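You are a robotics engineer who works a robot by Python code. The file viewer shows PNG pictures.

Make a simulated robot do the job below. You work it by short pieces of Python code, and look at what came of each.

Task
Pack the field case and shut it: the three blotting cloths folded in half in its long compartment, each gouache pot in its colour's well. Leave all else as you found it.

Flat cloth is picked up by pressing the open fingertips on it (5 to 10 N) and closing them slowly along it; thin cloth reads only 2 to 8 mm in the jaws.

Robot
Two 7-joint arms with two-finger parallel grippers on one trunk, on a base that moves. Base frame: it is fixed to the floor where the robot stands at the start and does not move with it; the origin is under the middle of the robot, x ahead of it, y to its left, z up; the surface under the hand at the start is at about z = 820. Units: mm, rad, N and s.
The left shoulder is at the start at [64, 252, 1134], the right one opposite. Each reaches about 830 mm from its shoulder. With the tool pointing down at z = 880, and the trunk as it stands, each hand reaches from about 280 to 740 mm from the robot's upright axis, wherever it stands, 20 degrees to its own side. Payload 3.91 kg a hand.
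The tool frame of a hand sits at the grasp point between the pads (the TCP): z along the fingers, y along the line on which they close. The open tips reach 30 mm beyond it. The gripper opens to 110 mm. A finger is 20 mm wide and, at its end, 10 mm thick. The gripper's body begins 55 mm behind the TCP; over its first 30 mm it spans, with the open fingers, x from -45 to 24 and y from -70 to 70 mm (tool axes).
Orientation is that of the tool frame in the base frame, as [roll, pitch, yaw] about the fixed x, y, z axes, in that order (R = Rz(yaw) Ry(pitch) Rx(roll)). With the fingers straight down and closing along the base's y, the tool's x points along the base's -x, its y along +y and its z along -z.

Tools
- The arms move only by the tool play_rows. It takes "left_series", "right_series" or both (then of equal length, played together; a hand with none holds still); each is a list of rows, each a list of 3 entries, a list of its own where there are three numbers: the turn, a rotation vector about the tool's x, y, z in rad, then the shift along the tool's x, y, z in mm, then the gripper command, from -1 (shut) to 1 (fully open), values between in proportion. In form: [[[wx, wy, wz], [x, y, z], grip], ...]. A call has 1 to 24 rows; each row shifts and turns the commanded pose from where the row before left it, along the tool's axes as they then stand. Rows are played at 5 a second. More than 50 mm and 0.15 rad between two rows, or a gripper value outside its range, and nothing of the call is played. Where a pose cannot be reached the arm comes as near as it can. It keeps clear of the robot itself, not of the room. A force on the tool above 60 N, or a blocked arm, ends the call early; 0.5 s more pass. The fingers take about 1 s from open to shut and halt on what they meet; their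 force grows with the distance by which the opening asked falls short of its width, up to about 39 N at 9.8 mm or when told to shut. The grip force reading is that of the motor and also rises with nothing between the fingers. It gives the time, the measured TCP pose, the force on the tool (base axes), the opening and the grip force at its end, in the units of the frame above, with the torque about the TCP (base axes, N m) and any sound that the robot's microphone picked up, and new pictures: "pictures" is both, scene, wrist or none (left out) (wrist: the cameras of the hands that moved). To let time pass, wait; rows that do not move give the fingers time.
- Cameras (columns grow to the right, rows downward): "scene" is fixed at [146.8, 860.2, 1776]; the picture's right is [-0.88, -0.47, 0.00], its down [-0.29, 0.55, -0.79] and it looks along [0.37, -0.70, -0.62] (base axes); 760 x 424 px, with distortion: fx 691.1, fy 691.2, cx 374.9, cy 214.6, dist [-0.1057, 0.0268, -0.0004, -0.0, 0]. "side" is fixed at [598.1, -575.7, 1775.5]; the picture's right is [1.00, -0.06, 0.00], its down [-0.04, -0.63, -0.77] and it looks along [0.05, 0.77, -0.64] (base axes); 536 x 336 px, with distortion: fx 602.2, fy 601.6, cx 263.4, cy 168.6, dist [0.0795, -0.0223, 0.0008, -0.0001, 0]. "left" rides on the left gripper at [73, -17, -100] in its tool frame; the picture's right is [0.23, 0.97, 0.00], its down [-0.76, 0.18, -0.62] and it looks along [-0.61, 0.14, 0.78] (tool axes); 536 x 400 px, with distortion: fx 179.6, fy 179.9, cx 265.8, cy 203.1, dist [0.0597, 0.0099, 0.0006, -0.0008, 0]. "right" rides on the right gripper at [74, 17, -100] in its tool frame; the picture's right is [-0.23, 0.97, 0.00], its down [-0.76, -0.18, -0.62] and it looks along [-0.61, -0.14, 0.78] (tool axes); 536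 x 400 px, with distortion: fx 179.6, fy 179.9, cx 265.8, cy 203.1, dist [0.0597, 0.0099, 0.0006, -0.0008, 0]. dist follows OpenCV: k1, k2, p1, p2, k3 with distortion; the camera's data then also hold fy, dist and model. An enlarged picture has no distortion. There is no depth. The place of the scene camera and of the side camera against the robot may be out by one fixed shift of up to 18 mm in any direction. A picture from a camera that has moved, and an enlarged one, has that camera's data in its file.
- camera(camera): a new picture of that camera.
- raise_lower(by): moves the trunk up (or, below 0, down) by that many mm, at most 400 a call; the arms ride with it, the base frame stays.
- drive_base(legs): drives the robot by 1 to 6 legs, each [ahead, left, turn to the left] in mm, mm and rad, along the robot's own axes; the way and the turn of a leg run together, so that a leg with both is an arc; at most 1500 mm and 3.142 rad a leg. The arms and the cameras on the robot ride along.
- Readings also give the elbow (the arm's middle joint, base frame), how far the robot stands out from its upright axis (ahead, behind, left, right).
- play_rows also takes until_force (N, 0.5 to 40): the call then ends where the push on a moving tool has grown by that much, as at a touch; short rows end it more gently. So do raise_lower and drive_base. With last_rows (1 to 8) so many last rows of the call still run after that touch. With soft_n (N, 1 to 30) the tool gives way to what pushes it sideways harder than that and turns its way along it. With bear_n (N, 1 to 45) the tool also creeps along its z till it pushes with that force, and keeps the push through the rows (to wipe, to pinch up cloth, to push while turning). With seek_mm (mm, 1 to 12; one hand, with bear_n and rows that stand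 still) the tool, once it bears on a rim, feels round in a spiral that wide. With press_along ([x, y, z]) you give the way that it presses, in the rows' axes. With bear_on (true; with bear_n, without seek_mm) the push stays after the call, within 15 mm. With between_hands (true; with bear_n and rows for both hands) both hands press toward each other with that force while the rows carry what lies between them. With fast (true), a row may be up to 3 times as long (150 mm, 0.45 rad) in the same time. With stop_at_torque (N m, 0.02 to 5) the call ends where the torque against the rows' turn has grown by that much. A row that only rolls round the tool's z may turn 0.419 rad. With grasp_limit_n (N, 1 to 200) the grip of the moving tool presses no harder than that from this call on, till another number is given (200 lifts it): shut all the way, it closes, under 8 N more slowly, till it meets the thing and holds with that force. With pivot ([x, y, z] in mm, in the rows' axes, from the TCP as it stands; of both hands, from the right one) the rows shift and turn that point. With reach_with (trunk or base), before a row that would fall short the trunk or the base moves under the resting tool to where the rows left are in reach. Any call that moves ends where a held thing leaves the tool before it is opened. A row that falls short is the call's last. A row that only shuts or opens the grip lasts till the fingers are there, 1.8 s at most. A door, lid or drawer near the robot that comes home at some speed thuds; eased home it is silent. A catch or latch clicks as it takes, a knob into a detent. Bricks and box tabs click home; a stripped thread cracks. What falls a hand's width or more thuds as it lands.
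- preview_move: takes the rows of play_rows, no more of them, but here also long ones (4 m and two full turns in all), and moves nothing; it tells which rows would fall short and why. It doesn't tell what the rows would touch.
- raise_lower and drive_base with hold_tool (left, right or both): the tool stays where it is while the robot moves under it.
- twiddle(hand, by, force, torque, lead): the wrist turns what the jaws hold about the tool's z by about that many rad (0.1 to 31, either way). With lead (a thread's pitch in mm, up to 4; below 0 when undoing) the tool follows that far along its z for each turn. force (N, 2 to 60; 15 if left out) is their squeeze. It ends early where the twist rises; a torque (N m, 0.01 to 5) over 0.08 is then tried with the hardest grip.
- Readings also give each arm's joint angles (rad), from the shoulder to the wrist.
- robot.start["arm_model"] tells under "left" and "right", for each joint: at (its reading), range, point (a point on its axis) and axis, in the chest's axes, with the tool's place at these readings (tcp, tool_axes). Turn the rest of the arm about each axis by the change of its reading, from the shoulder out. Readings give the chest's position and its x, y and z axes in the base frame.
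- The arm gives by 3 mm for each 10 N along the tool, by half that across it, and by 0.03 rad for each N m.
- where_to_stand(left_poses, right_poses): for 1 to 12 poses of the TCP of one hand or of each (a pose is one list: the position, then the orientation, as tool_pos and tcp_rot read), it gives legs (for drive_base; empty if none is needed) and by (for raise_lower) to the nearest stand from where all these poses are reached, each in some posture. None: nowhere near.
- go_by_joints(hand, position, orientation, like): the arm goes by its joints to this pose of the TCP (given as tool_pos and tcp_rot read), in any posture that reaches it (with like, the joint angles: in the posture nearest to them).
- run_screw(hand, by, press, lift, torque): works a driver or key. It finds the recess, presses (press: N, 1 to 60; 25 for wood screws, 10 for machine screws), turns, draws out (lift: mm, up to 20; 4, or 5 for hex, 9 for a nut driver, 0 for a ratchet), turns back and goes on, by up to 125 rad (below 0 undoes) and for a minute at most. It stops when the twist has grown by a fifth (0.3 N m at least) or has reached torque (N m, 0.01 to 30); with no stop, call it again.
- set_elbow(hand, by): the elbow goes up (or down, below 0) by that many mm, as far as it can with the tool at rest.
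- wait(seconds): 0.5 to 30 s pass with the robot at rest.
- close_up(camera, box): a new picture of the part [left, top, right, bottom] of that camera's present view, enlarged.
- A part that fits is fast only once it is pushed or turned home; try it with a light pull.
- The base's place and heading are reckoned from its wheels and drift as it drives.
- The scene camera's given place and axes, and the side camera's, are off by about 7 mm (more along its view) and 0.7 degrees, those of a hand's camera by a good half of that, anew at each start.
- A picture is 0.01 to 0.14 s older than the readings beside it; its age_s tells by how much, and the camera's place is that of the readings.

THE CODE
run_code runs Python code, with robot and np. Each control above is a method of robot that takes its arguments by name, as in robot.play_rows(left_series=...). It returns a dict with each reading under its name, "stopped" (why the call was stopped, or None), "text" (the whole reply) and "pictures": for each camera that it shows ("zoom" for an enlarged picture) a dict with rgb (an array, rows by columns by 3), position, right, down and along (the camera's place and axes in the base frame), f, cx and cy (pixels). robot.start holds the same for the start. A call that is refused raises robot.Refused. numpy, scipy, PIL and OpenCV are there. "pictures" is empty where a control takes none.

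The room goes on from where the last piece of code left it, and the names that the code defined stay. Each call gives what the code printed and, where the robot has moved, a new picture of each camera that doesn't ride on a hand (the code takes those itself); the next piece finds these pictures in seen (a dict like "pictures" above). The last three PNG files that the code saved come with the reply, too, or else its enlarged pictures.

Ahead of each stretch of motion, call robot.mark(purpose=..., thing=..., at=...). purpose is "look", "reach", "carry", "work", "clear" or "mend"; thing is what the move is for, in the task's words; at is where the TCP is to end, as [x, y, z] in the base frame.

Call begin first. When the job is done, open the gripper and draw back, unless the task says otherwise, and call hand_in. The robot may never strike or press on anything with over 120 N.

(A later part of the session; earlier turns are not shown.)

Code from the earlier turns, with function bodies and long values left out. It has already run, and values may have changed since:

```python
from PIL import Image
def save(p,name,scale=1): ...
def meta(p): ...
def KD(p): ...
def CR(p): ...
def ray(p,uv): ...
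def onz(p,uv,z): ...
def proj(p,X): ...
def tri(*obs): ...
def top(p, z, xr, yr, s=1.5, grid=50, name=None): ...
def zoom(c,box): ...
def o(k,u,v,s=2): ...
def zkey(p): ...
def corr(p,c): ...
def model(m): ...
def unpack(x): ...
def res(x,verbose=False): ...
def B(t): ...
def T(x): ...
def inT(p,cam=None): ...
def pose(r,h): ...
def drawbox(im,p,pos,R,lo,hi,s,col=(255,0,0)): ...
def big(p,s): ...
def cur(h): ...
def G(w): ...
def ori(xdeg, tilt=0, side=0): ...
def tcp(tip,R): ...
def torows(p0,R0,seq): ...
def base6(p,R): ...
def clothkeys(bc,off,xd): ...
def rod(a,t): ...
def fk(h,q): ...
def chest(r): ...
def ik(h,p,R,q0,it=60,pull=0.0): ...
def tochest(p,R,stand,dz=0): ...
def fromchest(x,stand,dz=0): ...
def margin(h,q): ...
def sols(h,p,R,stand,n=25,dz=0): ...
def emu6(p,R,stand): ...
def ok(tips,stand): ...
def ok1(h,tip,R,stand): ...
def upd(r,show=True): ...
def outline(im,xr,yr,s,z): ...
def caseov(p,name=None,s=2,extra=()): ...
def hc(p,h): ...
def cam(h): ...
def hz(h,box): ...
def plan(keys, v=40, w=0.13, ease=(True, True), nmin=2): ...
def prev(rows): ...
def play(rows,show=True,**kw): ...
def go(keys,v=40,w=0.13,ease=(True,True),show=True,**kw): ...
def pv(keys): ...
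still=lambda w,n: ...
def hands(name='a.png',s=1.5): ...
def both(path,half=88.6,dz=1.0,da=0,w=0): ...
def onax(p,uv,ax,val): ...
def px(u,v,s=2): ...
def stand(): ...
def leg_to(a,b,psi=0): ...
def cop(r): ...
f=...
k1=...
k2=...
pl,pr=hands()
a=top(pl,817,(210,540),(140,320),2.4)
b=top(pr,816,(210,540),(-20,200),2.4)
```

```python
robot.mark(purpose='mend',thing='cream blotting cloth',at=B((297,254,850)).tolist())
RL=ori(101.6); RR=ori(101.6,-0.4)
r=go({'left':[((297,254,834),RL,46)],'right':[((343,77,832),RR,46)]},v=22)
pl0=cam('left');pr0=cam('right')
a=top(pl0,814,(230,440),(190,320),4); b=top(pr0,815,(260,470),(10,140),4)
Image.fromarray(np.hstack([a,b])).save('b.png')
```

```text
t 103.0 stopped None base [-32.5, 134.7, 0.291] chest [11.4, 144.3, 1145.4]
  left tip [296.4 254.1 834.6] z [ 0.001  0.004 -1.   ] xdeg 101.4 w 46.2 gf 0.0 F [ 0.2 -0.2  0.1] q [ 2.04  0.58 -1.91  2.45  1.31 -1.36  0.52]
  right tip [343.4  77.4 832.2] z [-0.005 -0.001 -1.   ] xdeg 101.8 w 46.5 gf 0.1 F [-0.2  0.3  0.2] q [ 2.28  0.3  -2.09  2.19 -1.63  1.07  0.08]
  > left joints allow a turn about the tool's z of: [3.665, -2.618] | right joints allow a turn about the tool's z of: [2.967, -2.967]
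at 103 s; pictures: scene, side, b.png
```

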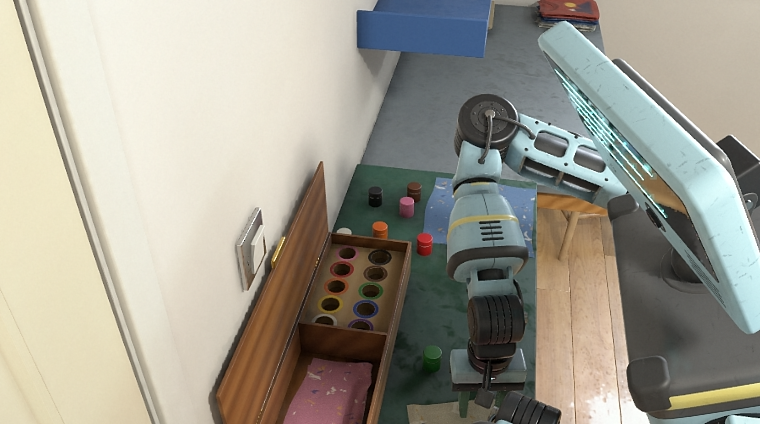

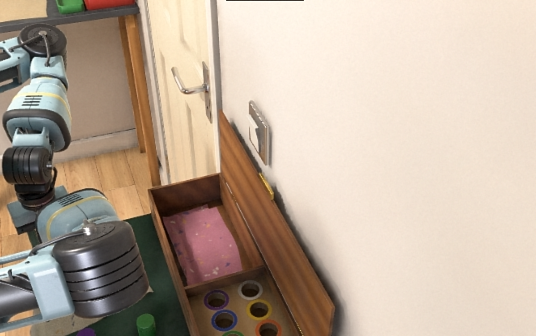

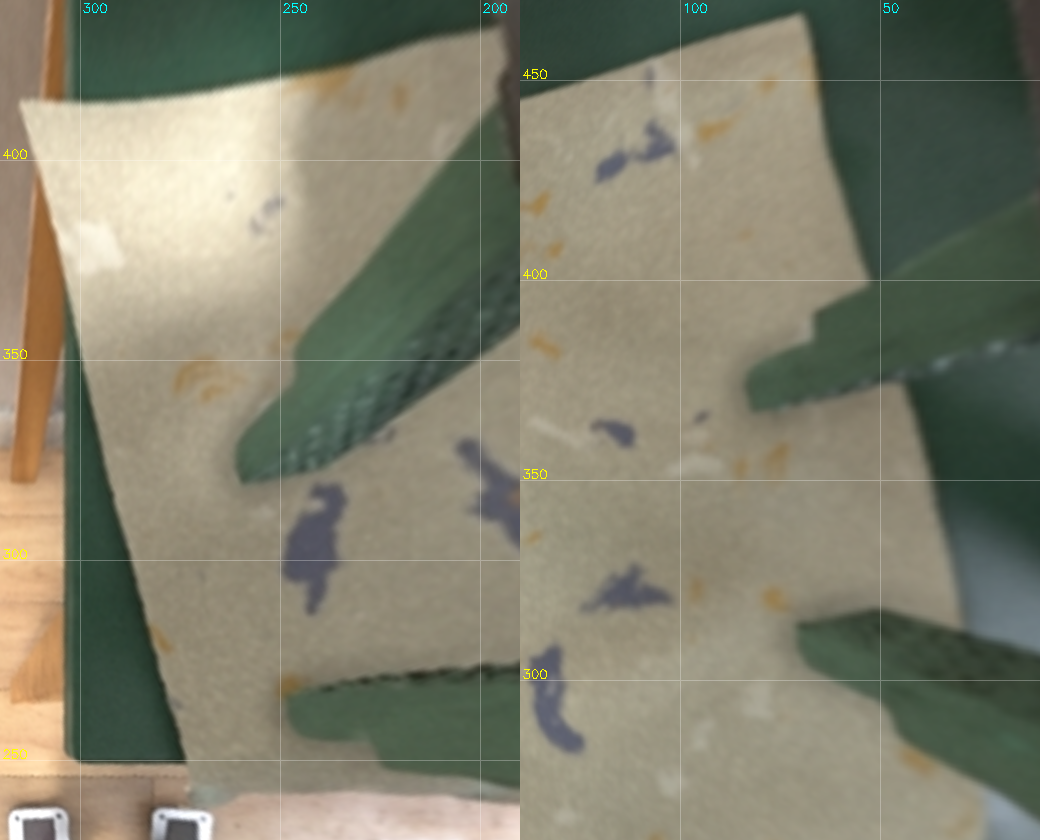

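```python
r=go({'left':[((296.5,254,823.5),RL,46)],'right':[((340,76.7,821.5),RR,46)]},v=12,show=False)
r=play({'left':still(46,5),'right':still(46,5)},bear_n=8); cop(r)
pl0=cam('left');pr0=cam('right')
if r['left_ft_force'][2]>4 and r['right_ft_force'][2]>4:
    r=play({'left':f((41,36,31,26,21,16,0,0)),'right':f((41,36,31,26,21,16,0,0))},bear_n=8)
pl=cam('left');pr=cam('right')
Image.fromarray(np.hstack([top(pl0,814,(230,440),(210,320),3.4),top(pl,814,(230,440),(210,320),3.4),top(pr0,815,(260,470),(20,130),3.4),top(pr,815,(260,470),(20,130),3.4)])).save('a.png')
```

```text
t 105.5 stopped None base [-32.5, 134.7, 0.291] chest [10.9, 144.1, 1145.4]
  left tip [296.4 254.1 820.3] z [-0.002 -0.    -1.   ] xdeg 101.7 w 46.2 gf 0.1 F [0.5 1.2 6.9] q [ 2.01  0.58 -1.93  2.43  1.26 -1.35  0.52]
  right tip [339.1  76.9 818.3] z [-0.006  0.002 -1.   ] xdeg 101.6 w 44.3 gf 2.9 F [-0.2 -1.   8.2] q [ 2.25  0.29 -2.11  2.19 -1.68  1.06  0.1 ]
  > left joints allow a turn about the tool's z of: [3.665, -2.793] | right joints allow a turn about the tool's z of: [2.967, -2.967]
left F [0.5 1.2 6.9] M [  45. -128.   10.] cop a 16.6 cop b 1.2
right F [-0.2 -1.   8.2] M [-133.    9.   20.] cop a -0.3 cop b -12.6
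t 108.2 stopped stopped in row 5 (right hand): the held thing left the tool; the commanded pose is now the measured one base [-32.5, 134.7, 0.291] chest [11.4, 144.3, 1145.3]
  left tip [297.2 253.4 820.5] z [ 0.006  0.003 -1.   ] xdeg 101.9 w 18.4 gf 0.1 F [0.3 0.  0.6] q [ 2.01  0.57 -1.93  2.43  1.26 -1.35  0.54]
  right tip [339.2  77.4 818.7] z [-0.006  0.002 -1.   ] xdeg 101.7 w 19.2 gf 0.5 F [-0.3  0.2  0.6] q [ 2.25  0.29 -2.11  2.19 -1.68  1.06  0.1 ]
  > left joints allow a turn about the tool's z of: [3.665, -2.618] | right joints allow a turn about the tool's z of: [2.967, -2.967] | stopped in row 5 (right hand): the held thing left the tool; the commanded pose is now the measured one
at 109 s; pictures: scene, side, a.png
```

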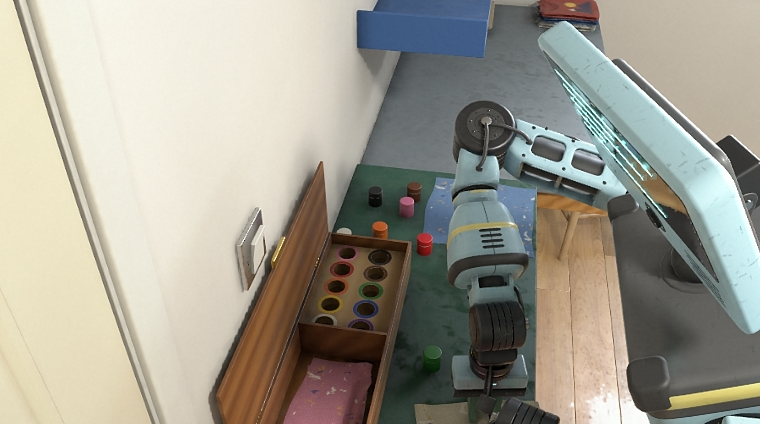

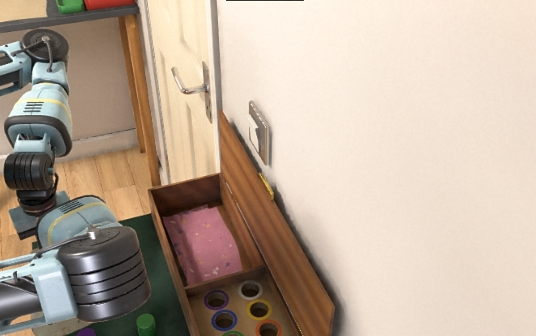

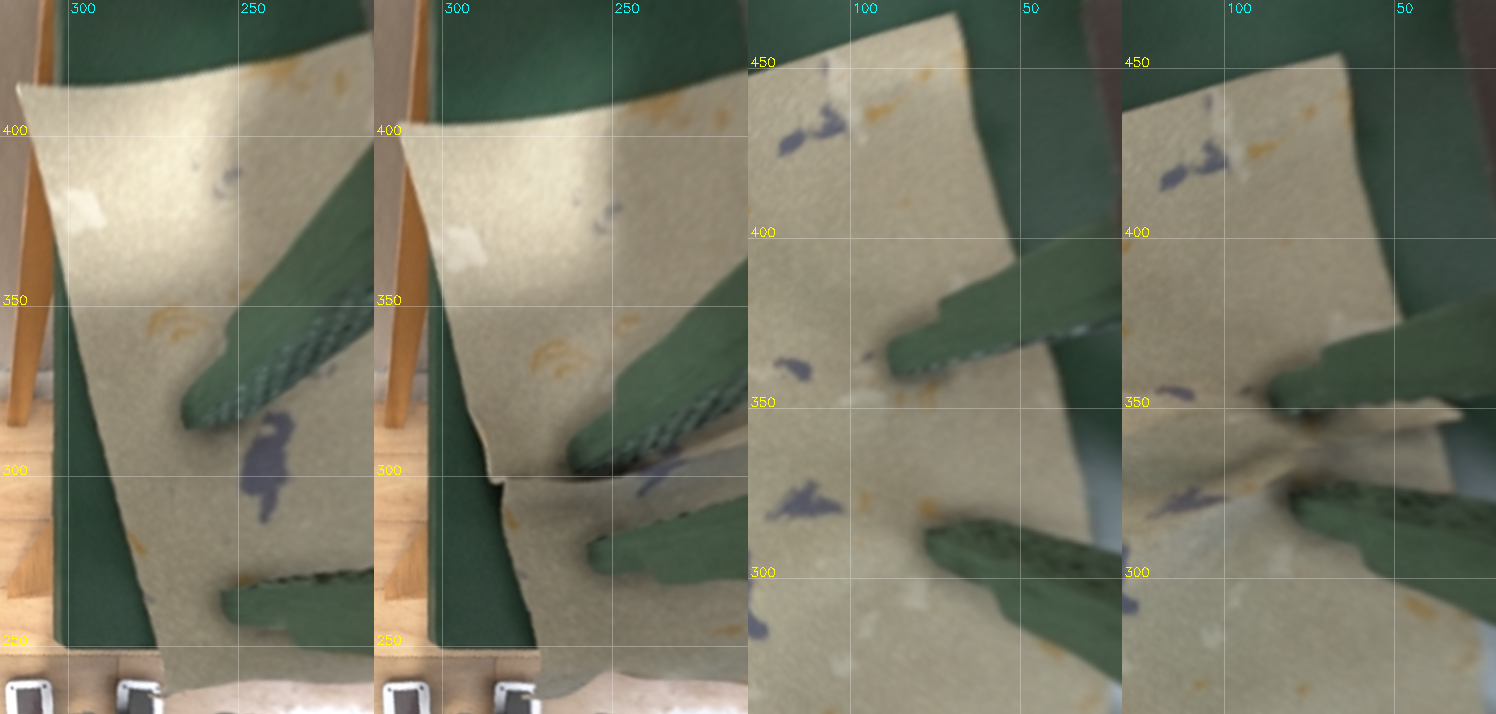

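```python
wl,wr=r['left_width'],r['right_width']
r=play({'left':still(wl,3)+f((13,0,0)),'right':still(wr,3)+f((13,0,0))},bear_n=7)
pl=cam('left');pr=cam('right')
Image.fromarray(np.hstack([top(pl0,814,(230,440),(210,320),3.4),top(pl,814,(230,440),(210,320),3.4),top(pr0,815,(230,470),(20,150),3)[:714],top(pr,815,(230,470),(20,150),3)[:714]])).save('a.png')
Image.fromarray(np.hstack([big(pl,1.5),big(pr,1.5)])).save('b.png')
```

```text
t 114.5 stopped None base [-32.5, 134.7, 0.291] chest [11.0, 144.2, 1145.5]
  left tip [298.3 253.3 820.1] z [ 0.01   0.006 -1.   ] xdeg 101.9 w 2.1 gf 39.1 F [2.3 1.6 8.7] q [ 2.    0.57 -1.93  2.43  1.26 -1.36  0.53]
  right tip [339.5  77.9 818.3] z [-0.002  0.002 -1.   ] xdeg 101.8 w 2.3 gf 38.6 F [ 0.2 -0.8  8.3] q [ 2.25  0.29 -2.11  2.19 -1.68  1.07  0.1 ]
  > left joints allow a turn about the tool's z of: [3.665, -2.793] | right joints allow a turn about the tool's z of: [2.967, -2.967]
at 115 s; pictures: scene, side, a.png, b.png
```

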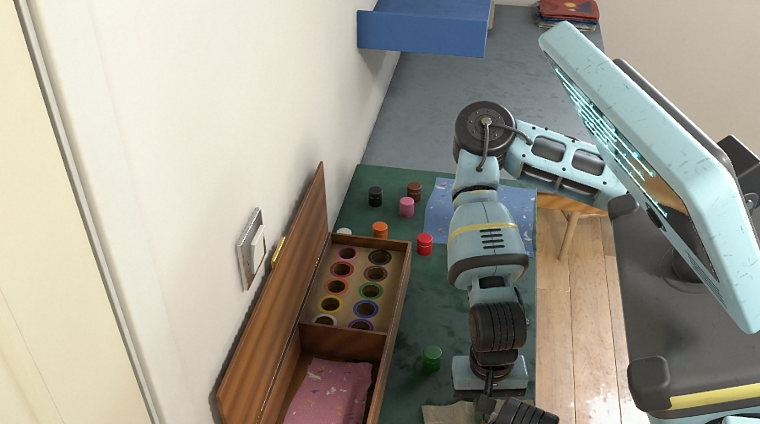

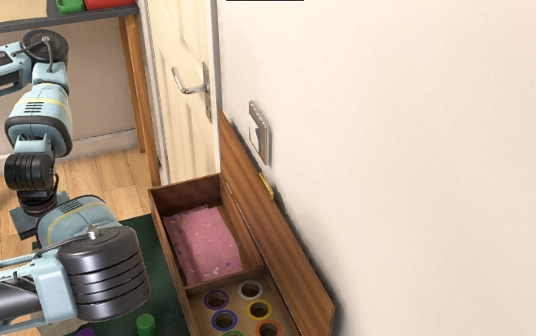

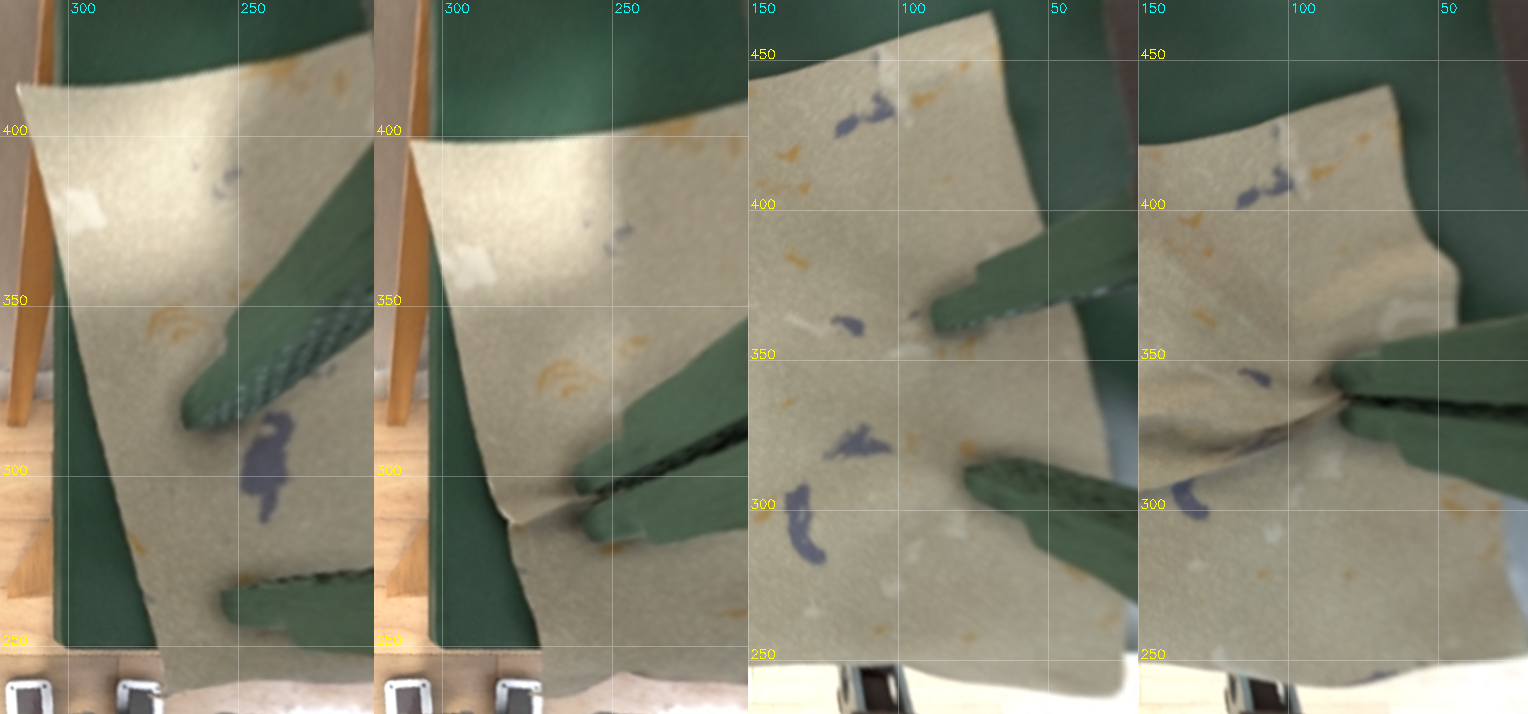

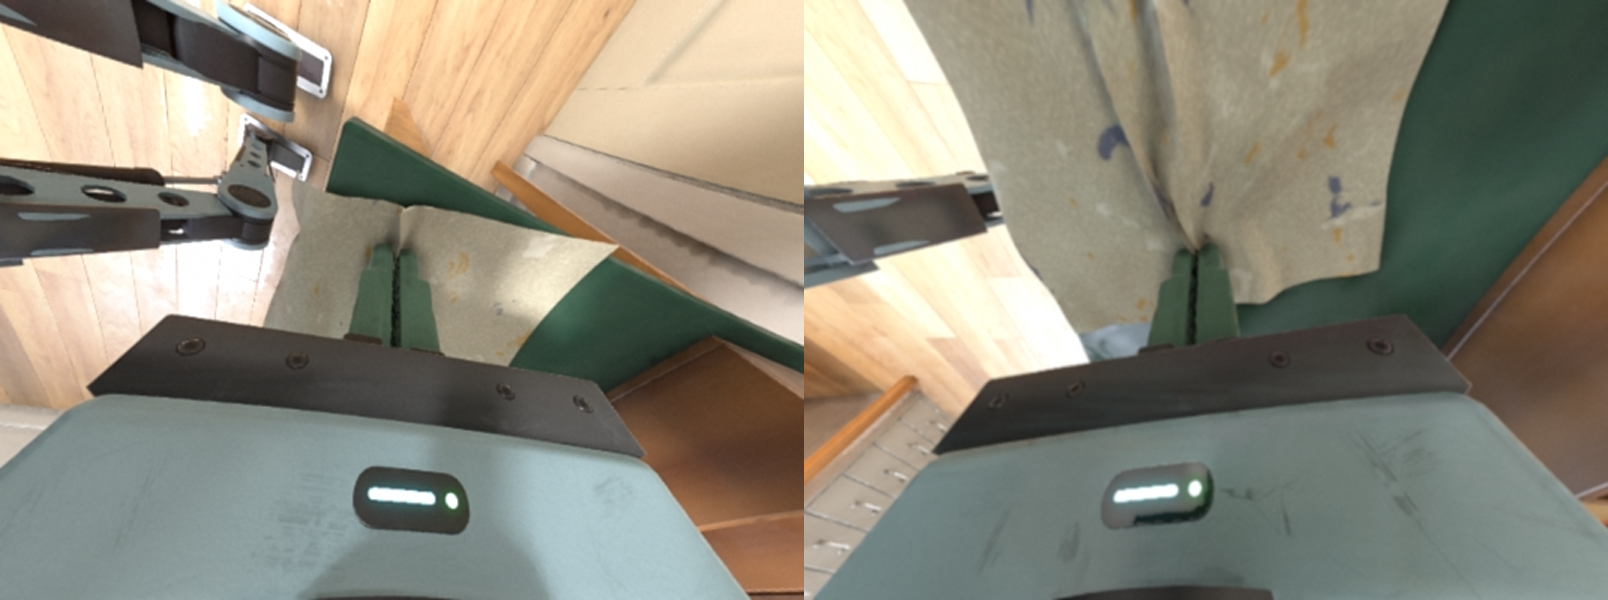

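```python
def both2(path,half,dz=1.0,w=0):
    out={}
    for h,s in(('left',1),('right',-1)):
        out[h]=[((a-s*half*np.sin(np.radians(y)),b+s*half*np.cos(np.radians(y)),z+s*dz),ori(90+y,t),w) for a,b,z,t,y in path]
    return out
robot.mark(purpose='carry',thing='cream blotting cloth',at=B((554,230,880)).tolist())
r=go(both2([(324,165,850,0,12.5),(345,163,902,0,9),(380,157,960,2,4),(422,149,1003,8,1),(475,142,1022,16,0)],half=89.7),v=24)
pl,pr=hands(); save(zoom('side',[110,190,230,300]),'b.png',2)
```

```text
t 117.4 stopped None base [-32.5, 134.7, 0.291] chest [11.5, 144.2, 1145.6]
  left tip [ 475.3  231.9 1019.5] z [ 0.27  -0.004 -0.963] xdeg 90.0 w 2.1 gf 39.0 F [ 0.5 -0.   0. ] q [ 2.36  0.55 -1.63  2.03  1.59 -1.52 -0.1 ]
  right tip [ 476.4   50.9 1018.1] z [ 0.27   0.003 -0.963] xdeg 90.1 w 2.3 gf 38.9 F [-0.4  0.2 -0.7] q [ 2.6   0.47 -1.9   2.   -1.42  1.28 -0.1 ]
  > left joints allow a turn about the tool's z of: [2.793, -3.142] | right joints allow a turn about the tool's z of: [3.142, -2.793]
at 118 s; pictures: scene, side, a.png, b.png
```

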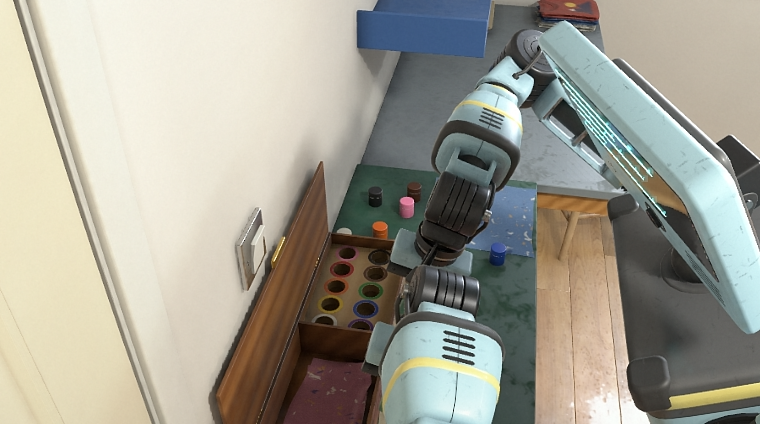

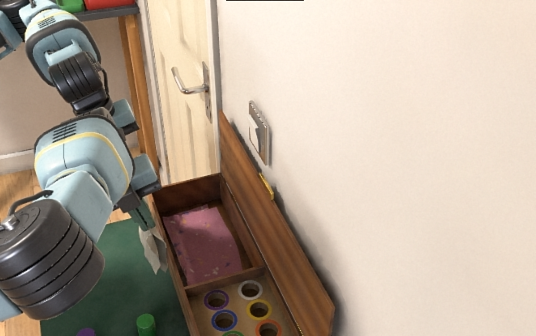

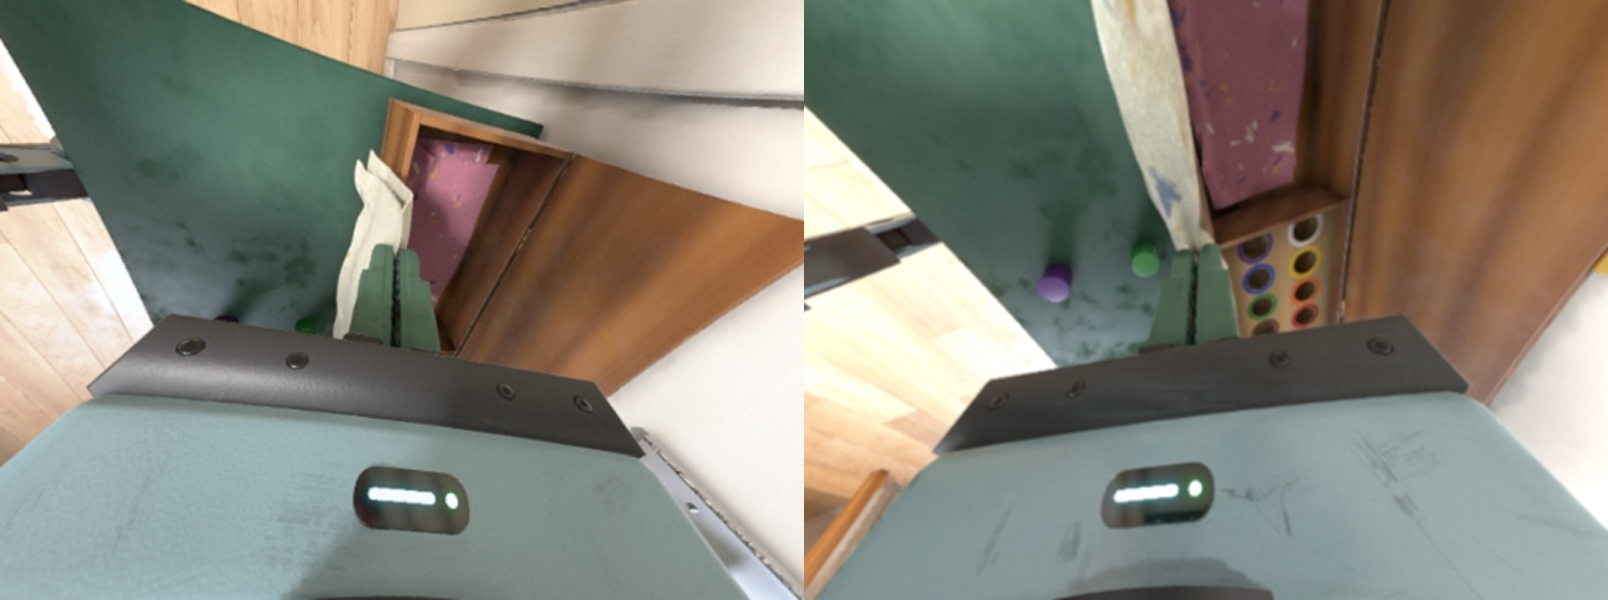

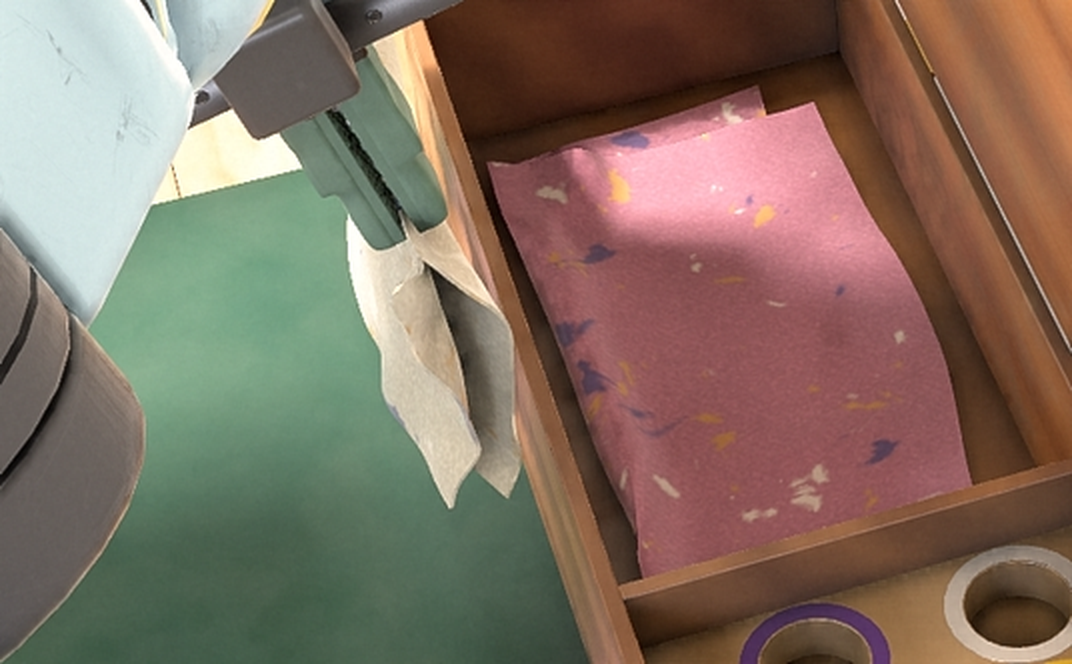

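```python
r=go(both([(530,141,1026,22),(598,141,1016,30),(638,141,986,34),(658,141,945,35)],half=89.7,da=0.5),v=24,show=False)
r=go(both([(645,141,932,33),(620,141,918,27),(592,141,898,19),(570,141,876,10),(554,141,852,3)],half=89.7,da=0.5),v=15)
pl,pr=hands()
a=top(pl,831,(500,700),(150,310),3.2); b=top(pr,832,(500,700),(-20,170),3.2)
Image.fromarray(np.hstack([a,b])).save('b.png')
```

```text
t 123.1 stopped None base [-32.5, 134.7, 0.291] chest [11.6, 144.4, 1144.9]
  left tip [554.  230.6 852.5] z [ 0.051  0.002 -0.999] xdeg 90.1 w 2.1 gf 38.8 F [ 0.3 -0.1  0.2] q [ 2.05  0.4  -1.77  1.54  1.54 -1.36 -0.43]
  right tip [553.5  51.6 851.3] z [ 0.051 -0.004 -0.999] xdeg 90.1 w 2.3 gf 39.0 F [0.  0.1 0.1] q [ 2.2   0.32 -2.    1.52 -1.44  1.19 -0.42]
  > left joints allow a turn about the tool's z of: [2.443, -3.316] | right joints allow a turn about the tool's z of: [3.665, -2.443]
at 123 s; pictures: scene, side, a.png, b.png
```

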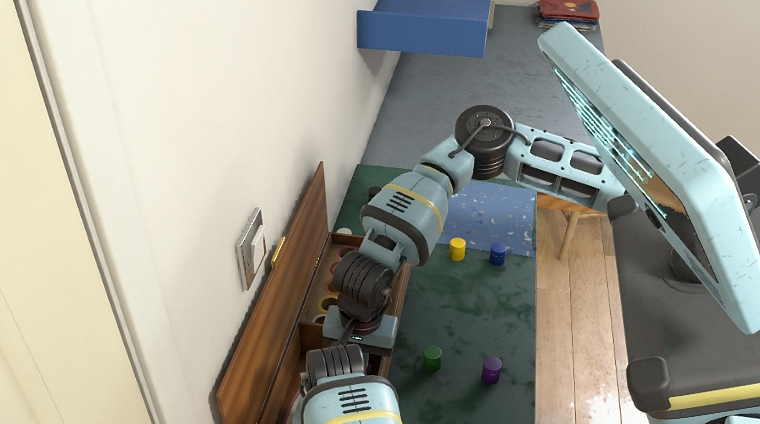

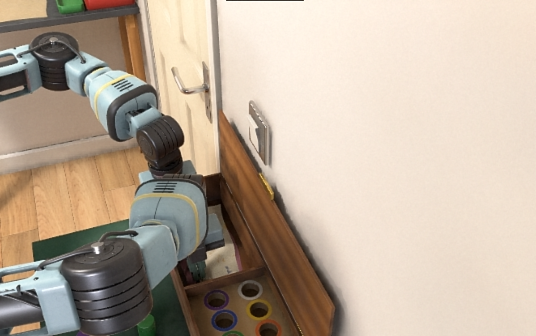

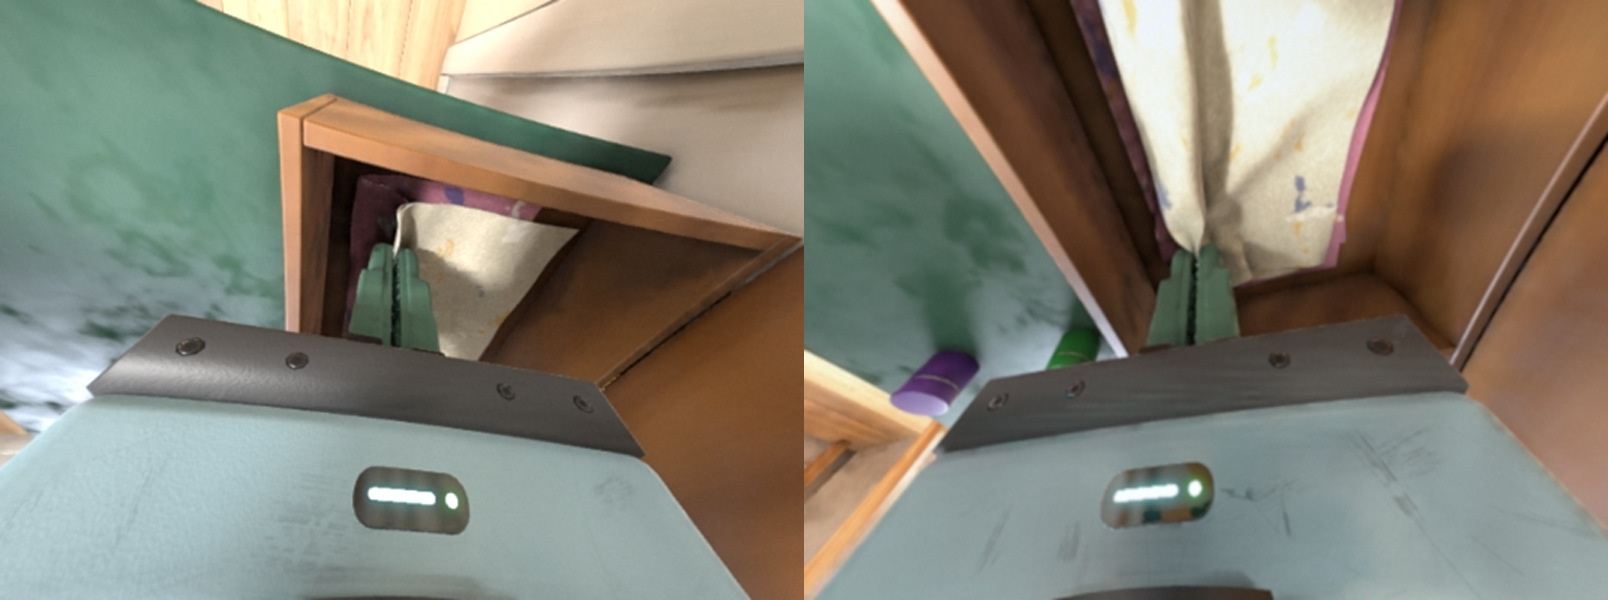

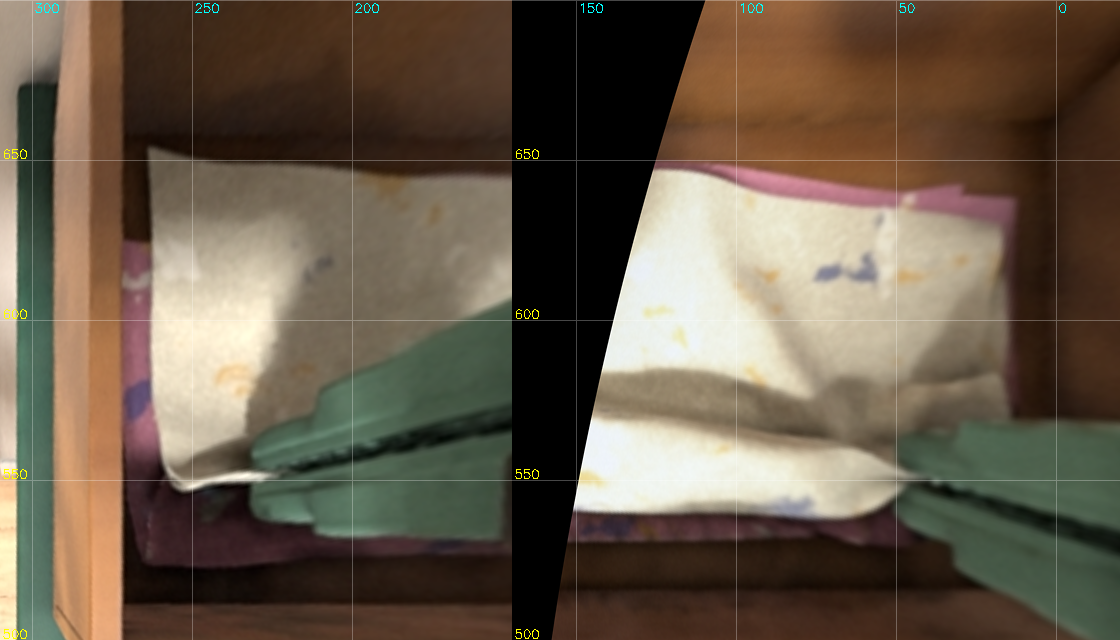

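```python
robot.mark(purpose='clear',thing='cream blotting cloth',at=B((500,230,1005)).tolist())
r=play({h:still(19,1) for h in('left','right')},show=False)
r=go(both([(552,141,870,3,25),(550,141,892,2,32),(545,141,930,0,42),(505,141,975,0,46)],half=89.7,da=0.5),v=25)
pl,pr=hands()
save(zoom('side',[150,185,270,300]),'b.png',2); save(zoom('scene',[270,330,400,424]),'c.png',1.5)
```

```text
t 125.6 stopped None base [-32.5, 134.7, 0.291] chest [11.5, 144.3, 1145.8]
  left tip [505.7 230.9 976.2] z [ 0.002 -0.004 -1.   ] xdeg 90.2 w 45.0 gf 0.1 F [0.3 0.1 0. ] q [ 2.23  0.47 -1.64  1.71  1.74 -1.56 -0.34]
  right tip [504.7  50.1 974.4] z [-0.002  0.003 -1.   ] xdeg 90.0 w 45.2 gf 0.0 F [0.1 0.4 0. ] q [ 2.42  0.41 -1.89  1.7  -1.24  1.37 -0.37]
  > left joints allow a turn about the tool's z of: [2.618, -3.665] | right joints allow a turn about the tool's z of: [3.665, -2.618]
at 126 s; pictures: scene, side, a.png, b.png, c.png
```

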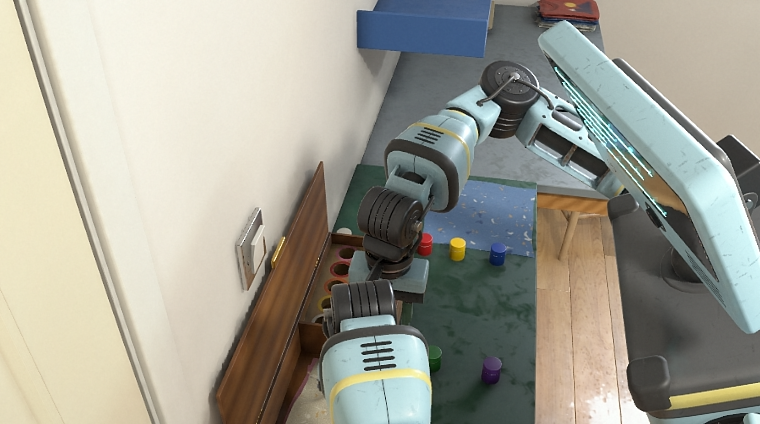

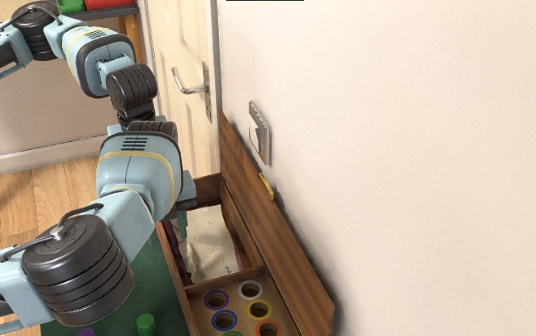

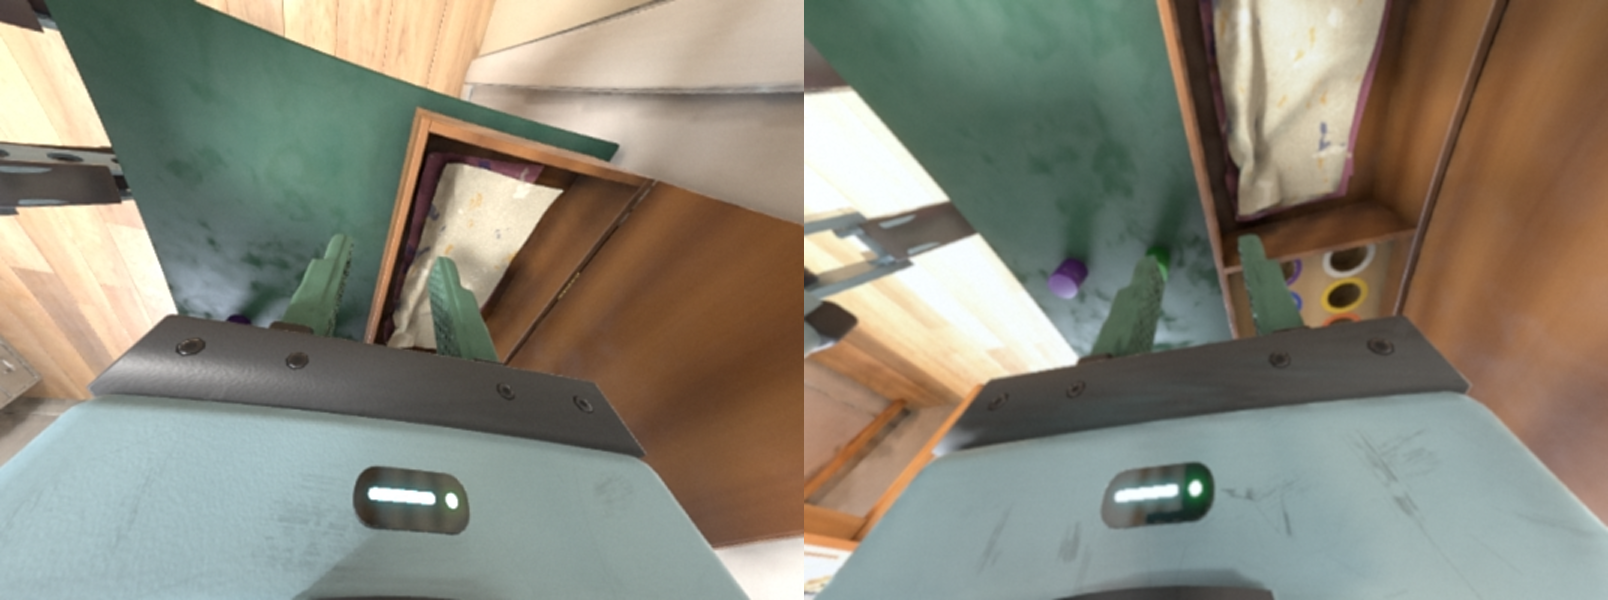

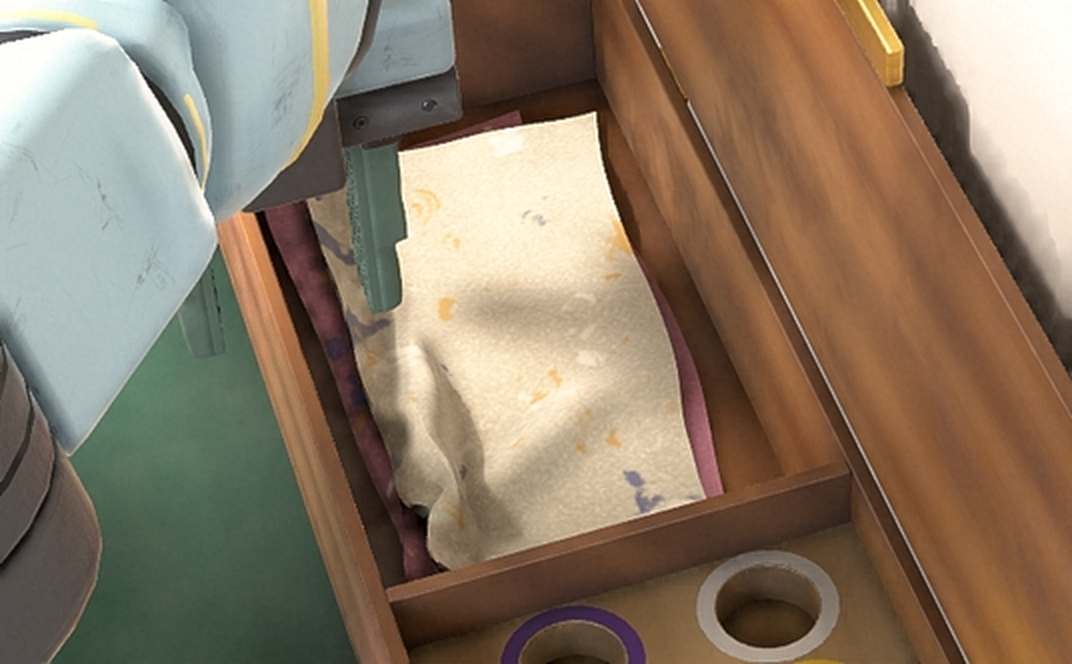

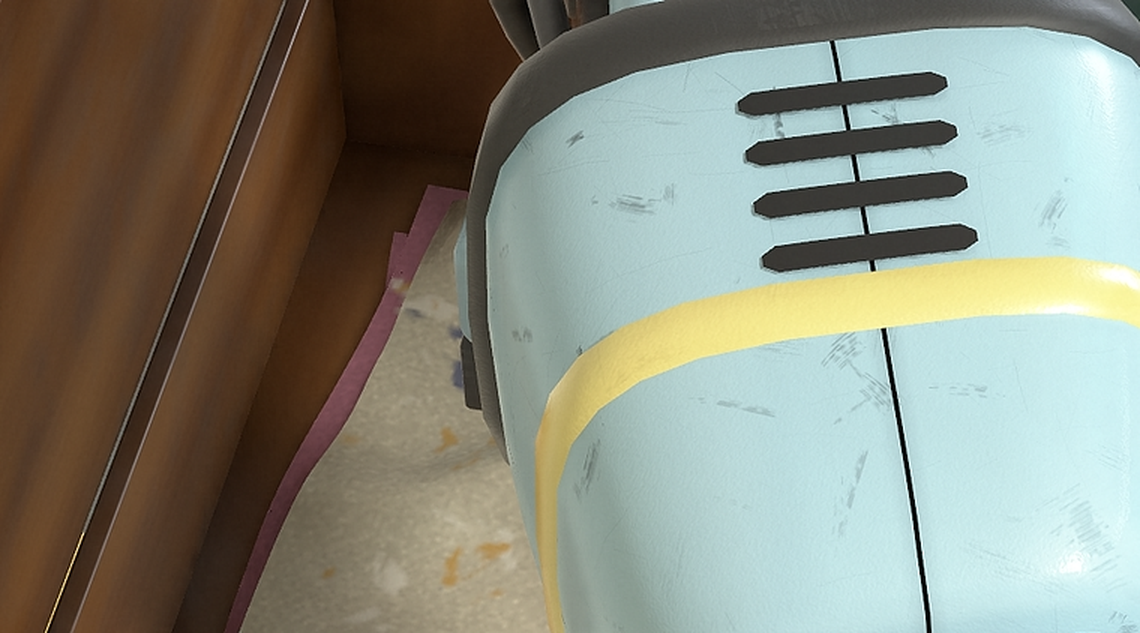

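```python
zr=hz('right',[250,20,400,160]); zl=hz('left',[250,90,390,240])
Image.fromarray(np.hstack([big(zr,1.5),big(zl,1.5)])).save('a.png')
a=top(zl,832,(500,690),(100,300),3.4); b=top(zr,833,(500,690),(-20,170),3.4)
Image.fromarray(np.hstack([a,b])).save('b.png')
save(zoom('side',[180,235,245,290]),'c.png',2)
```

```text
at 126 s; pictures: a.png, b.png, c.png
```

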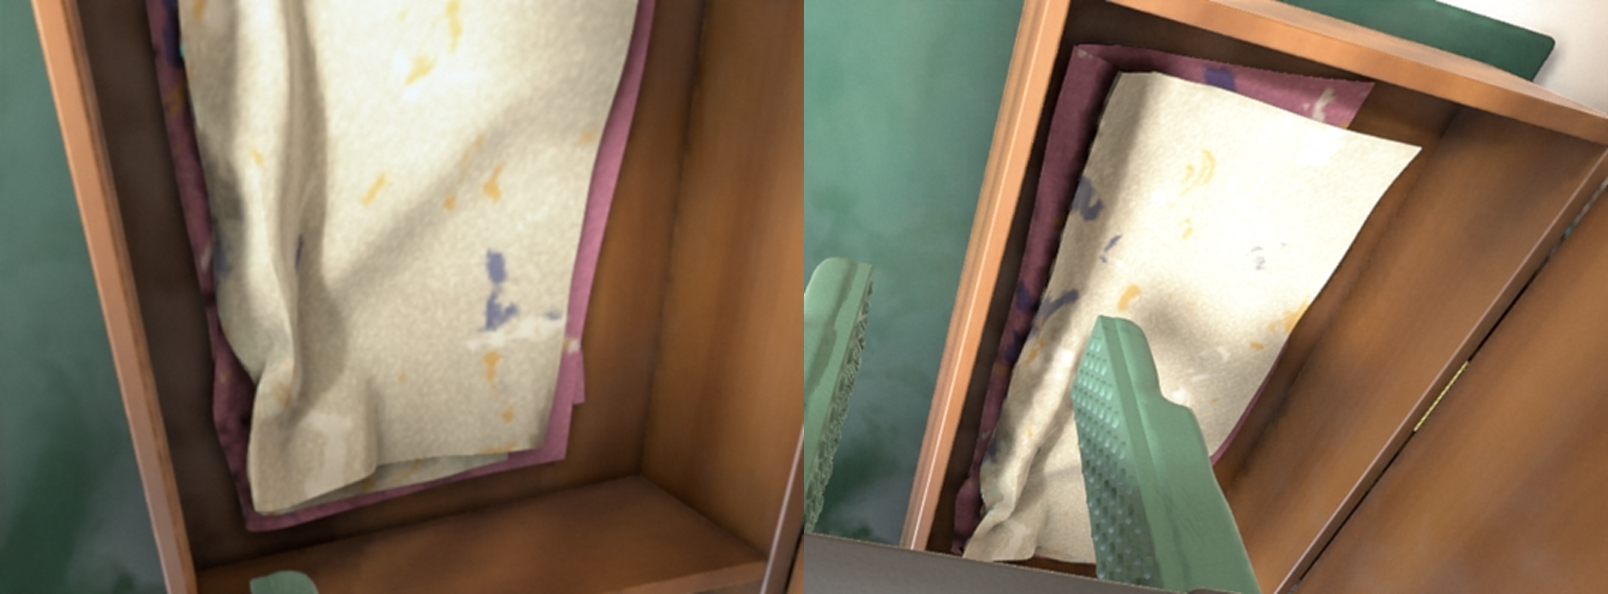

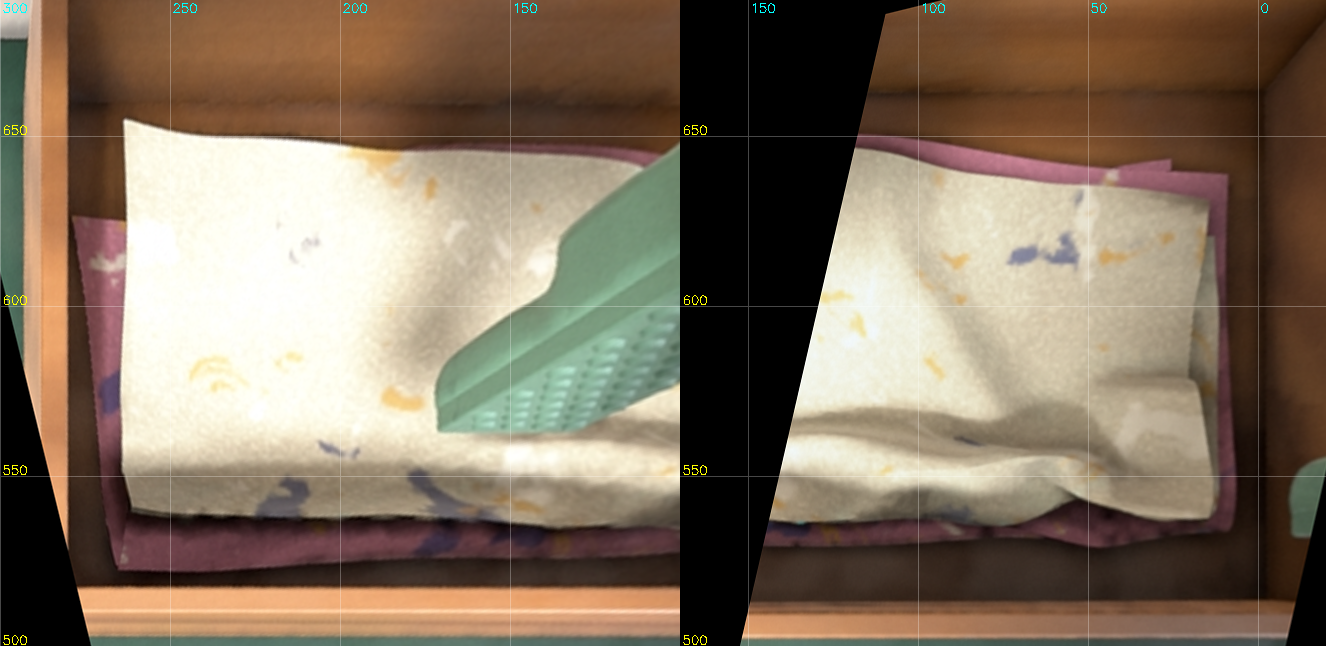

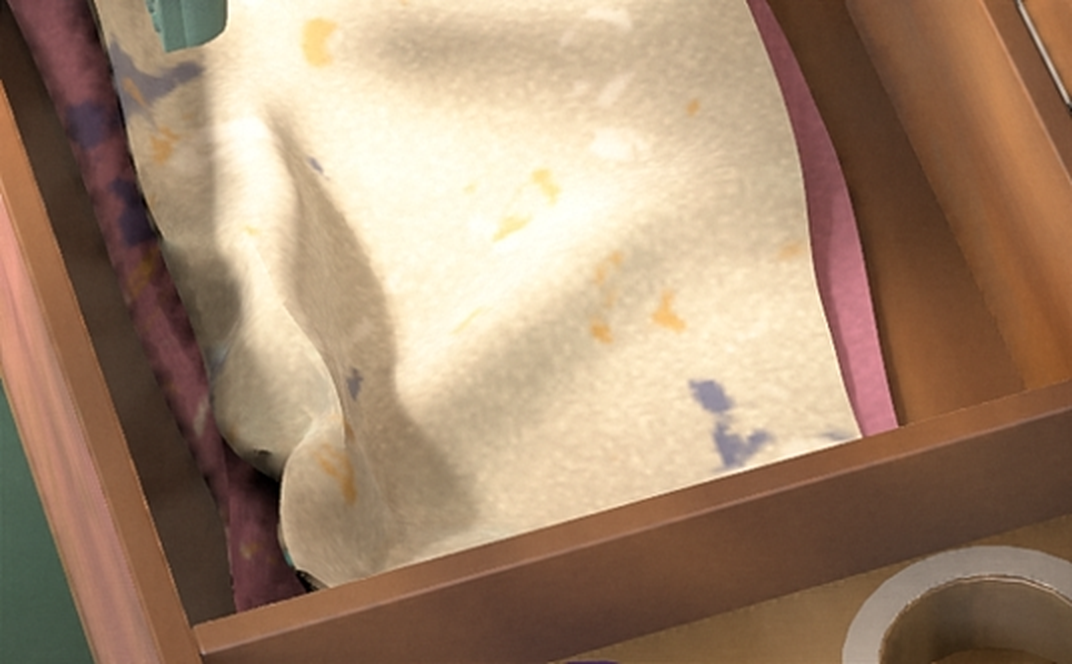

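```python
robot.mark(purpose='mend',thing='cream blotting cloth',at=B((541,58,876)).tolist())
R=ori(90)
r=go({'right':[((570,56,930),R,10),((592,58,875),R,0),((592,58,843),R,0)]},v=28,show=False)
r=go({'right':[((570,58,842),R,0),((541,58,844),R,0)]},v=10)
zr=hz('right',[200,20,420,220]); save(zr,'a.png',2)
```

```text
t 129.1 stopped None base [-32.5, 134.7, 0.291] chest [11.5, 144.4, 1145.4]
  left tip [505.6 231.  976. ] z [ 0.002 -0.002 -1.   ] xdeg 90.2 w 45.0 gf 0.0 F [0.2 0.3 0.1] q [ 2.23  0.47 -1.64  1.71  1.74 -1.56 -0.34]
  right tip [540.6  57.5 844.3] z [ 0.008  0.004 -1.   ] xdeg 90.0 w 0.0 gf 29.7 F [ 0.5 -0.6 -0.1] q [ 2.2   0.31 -2.02  1.52 -1.39  1.18 -0.43]
  > right joints allow a turn about the tool's z of: [3.665, -2.443]
at 129 s; pictures: scene, side, a.png
```

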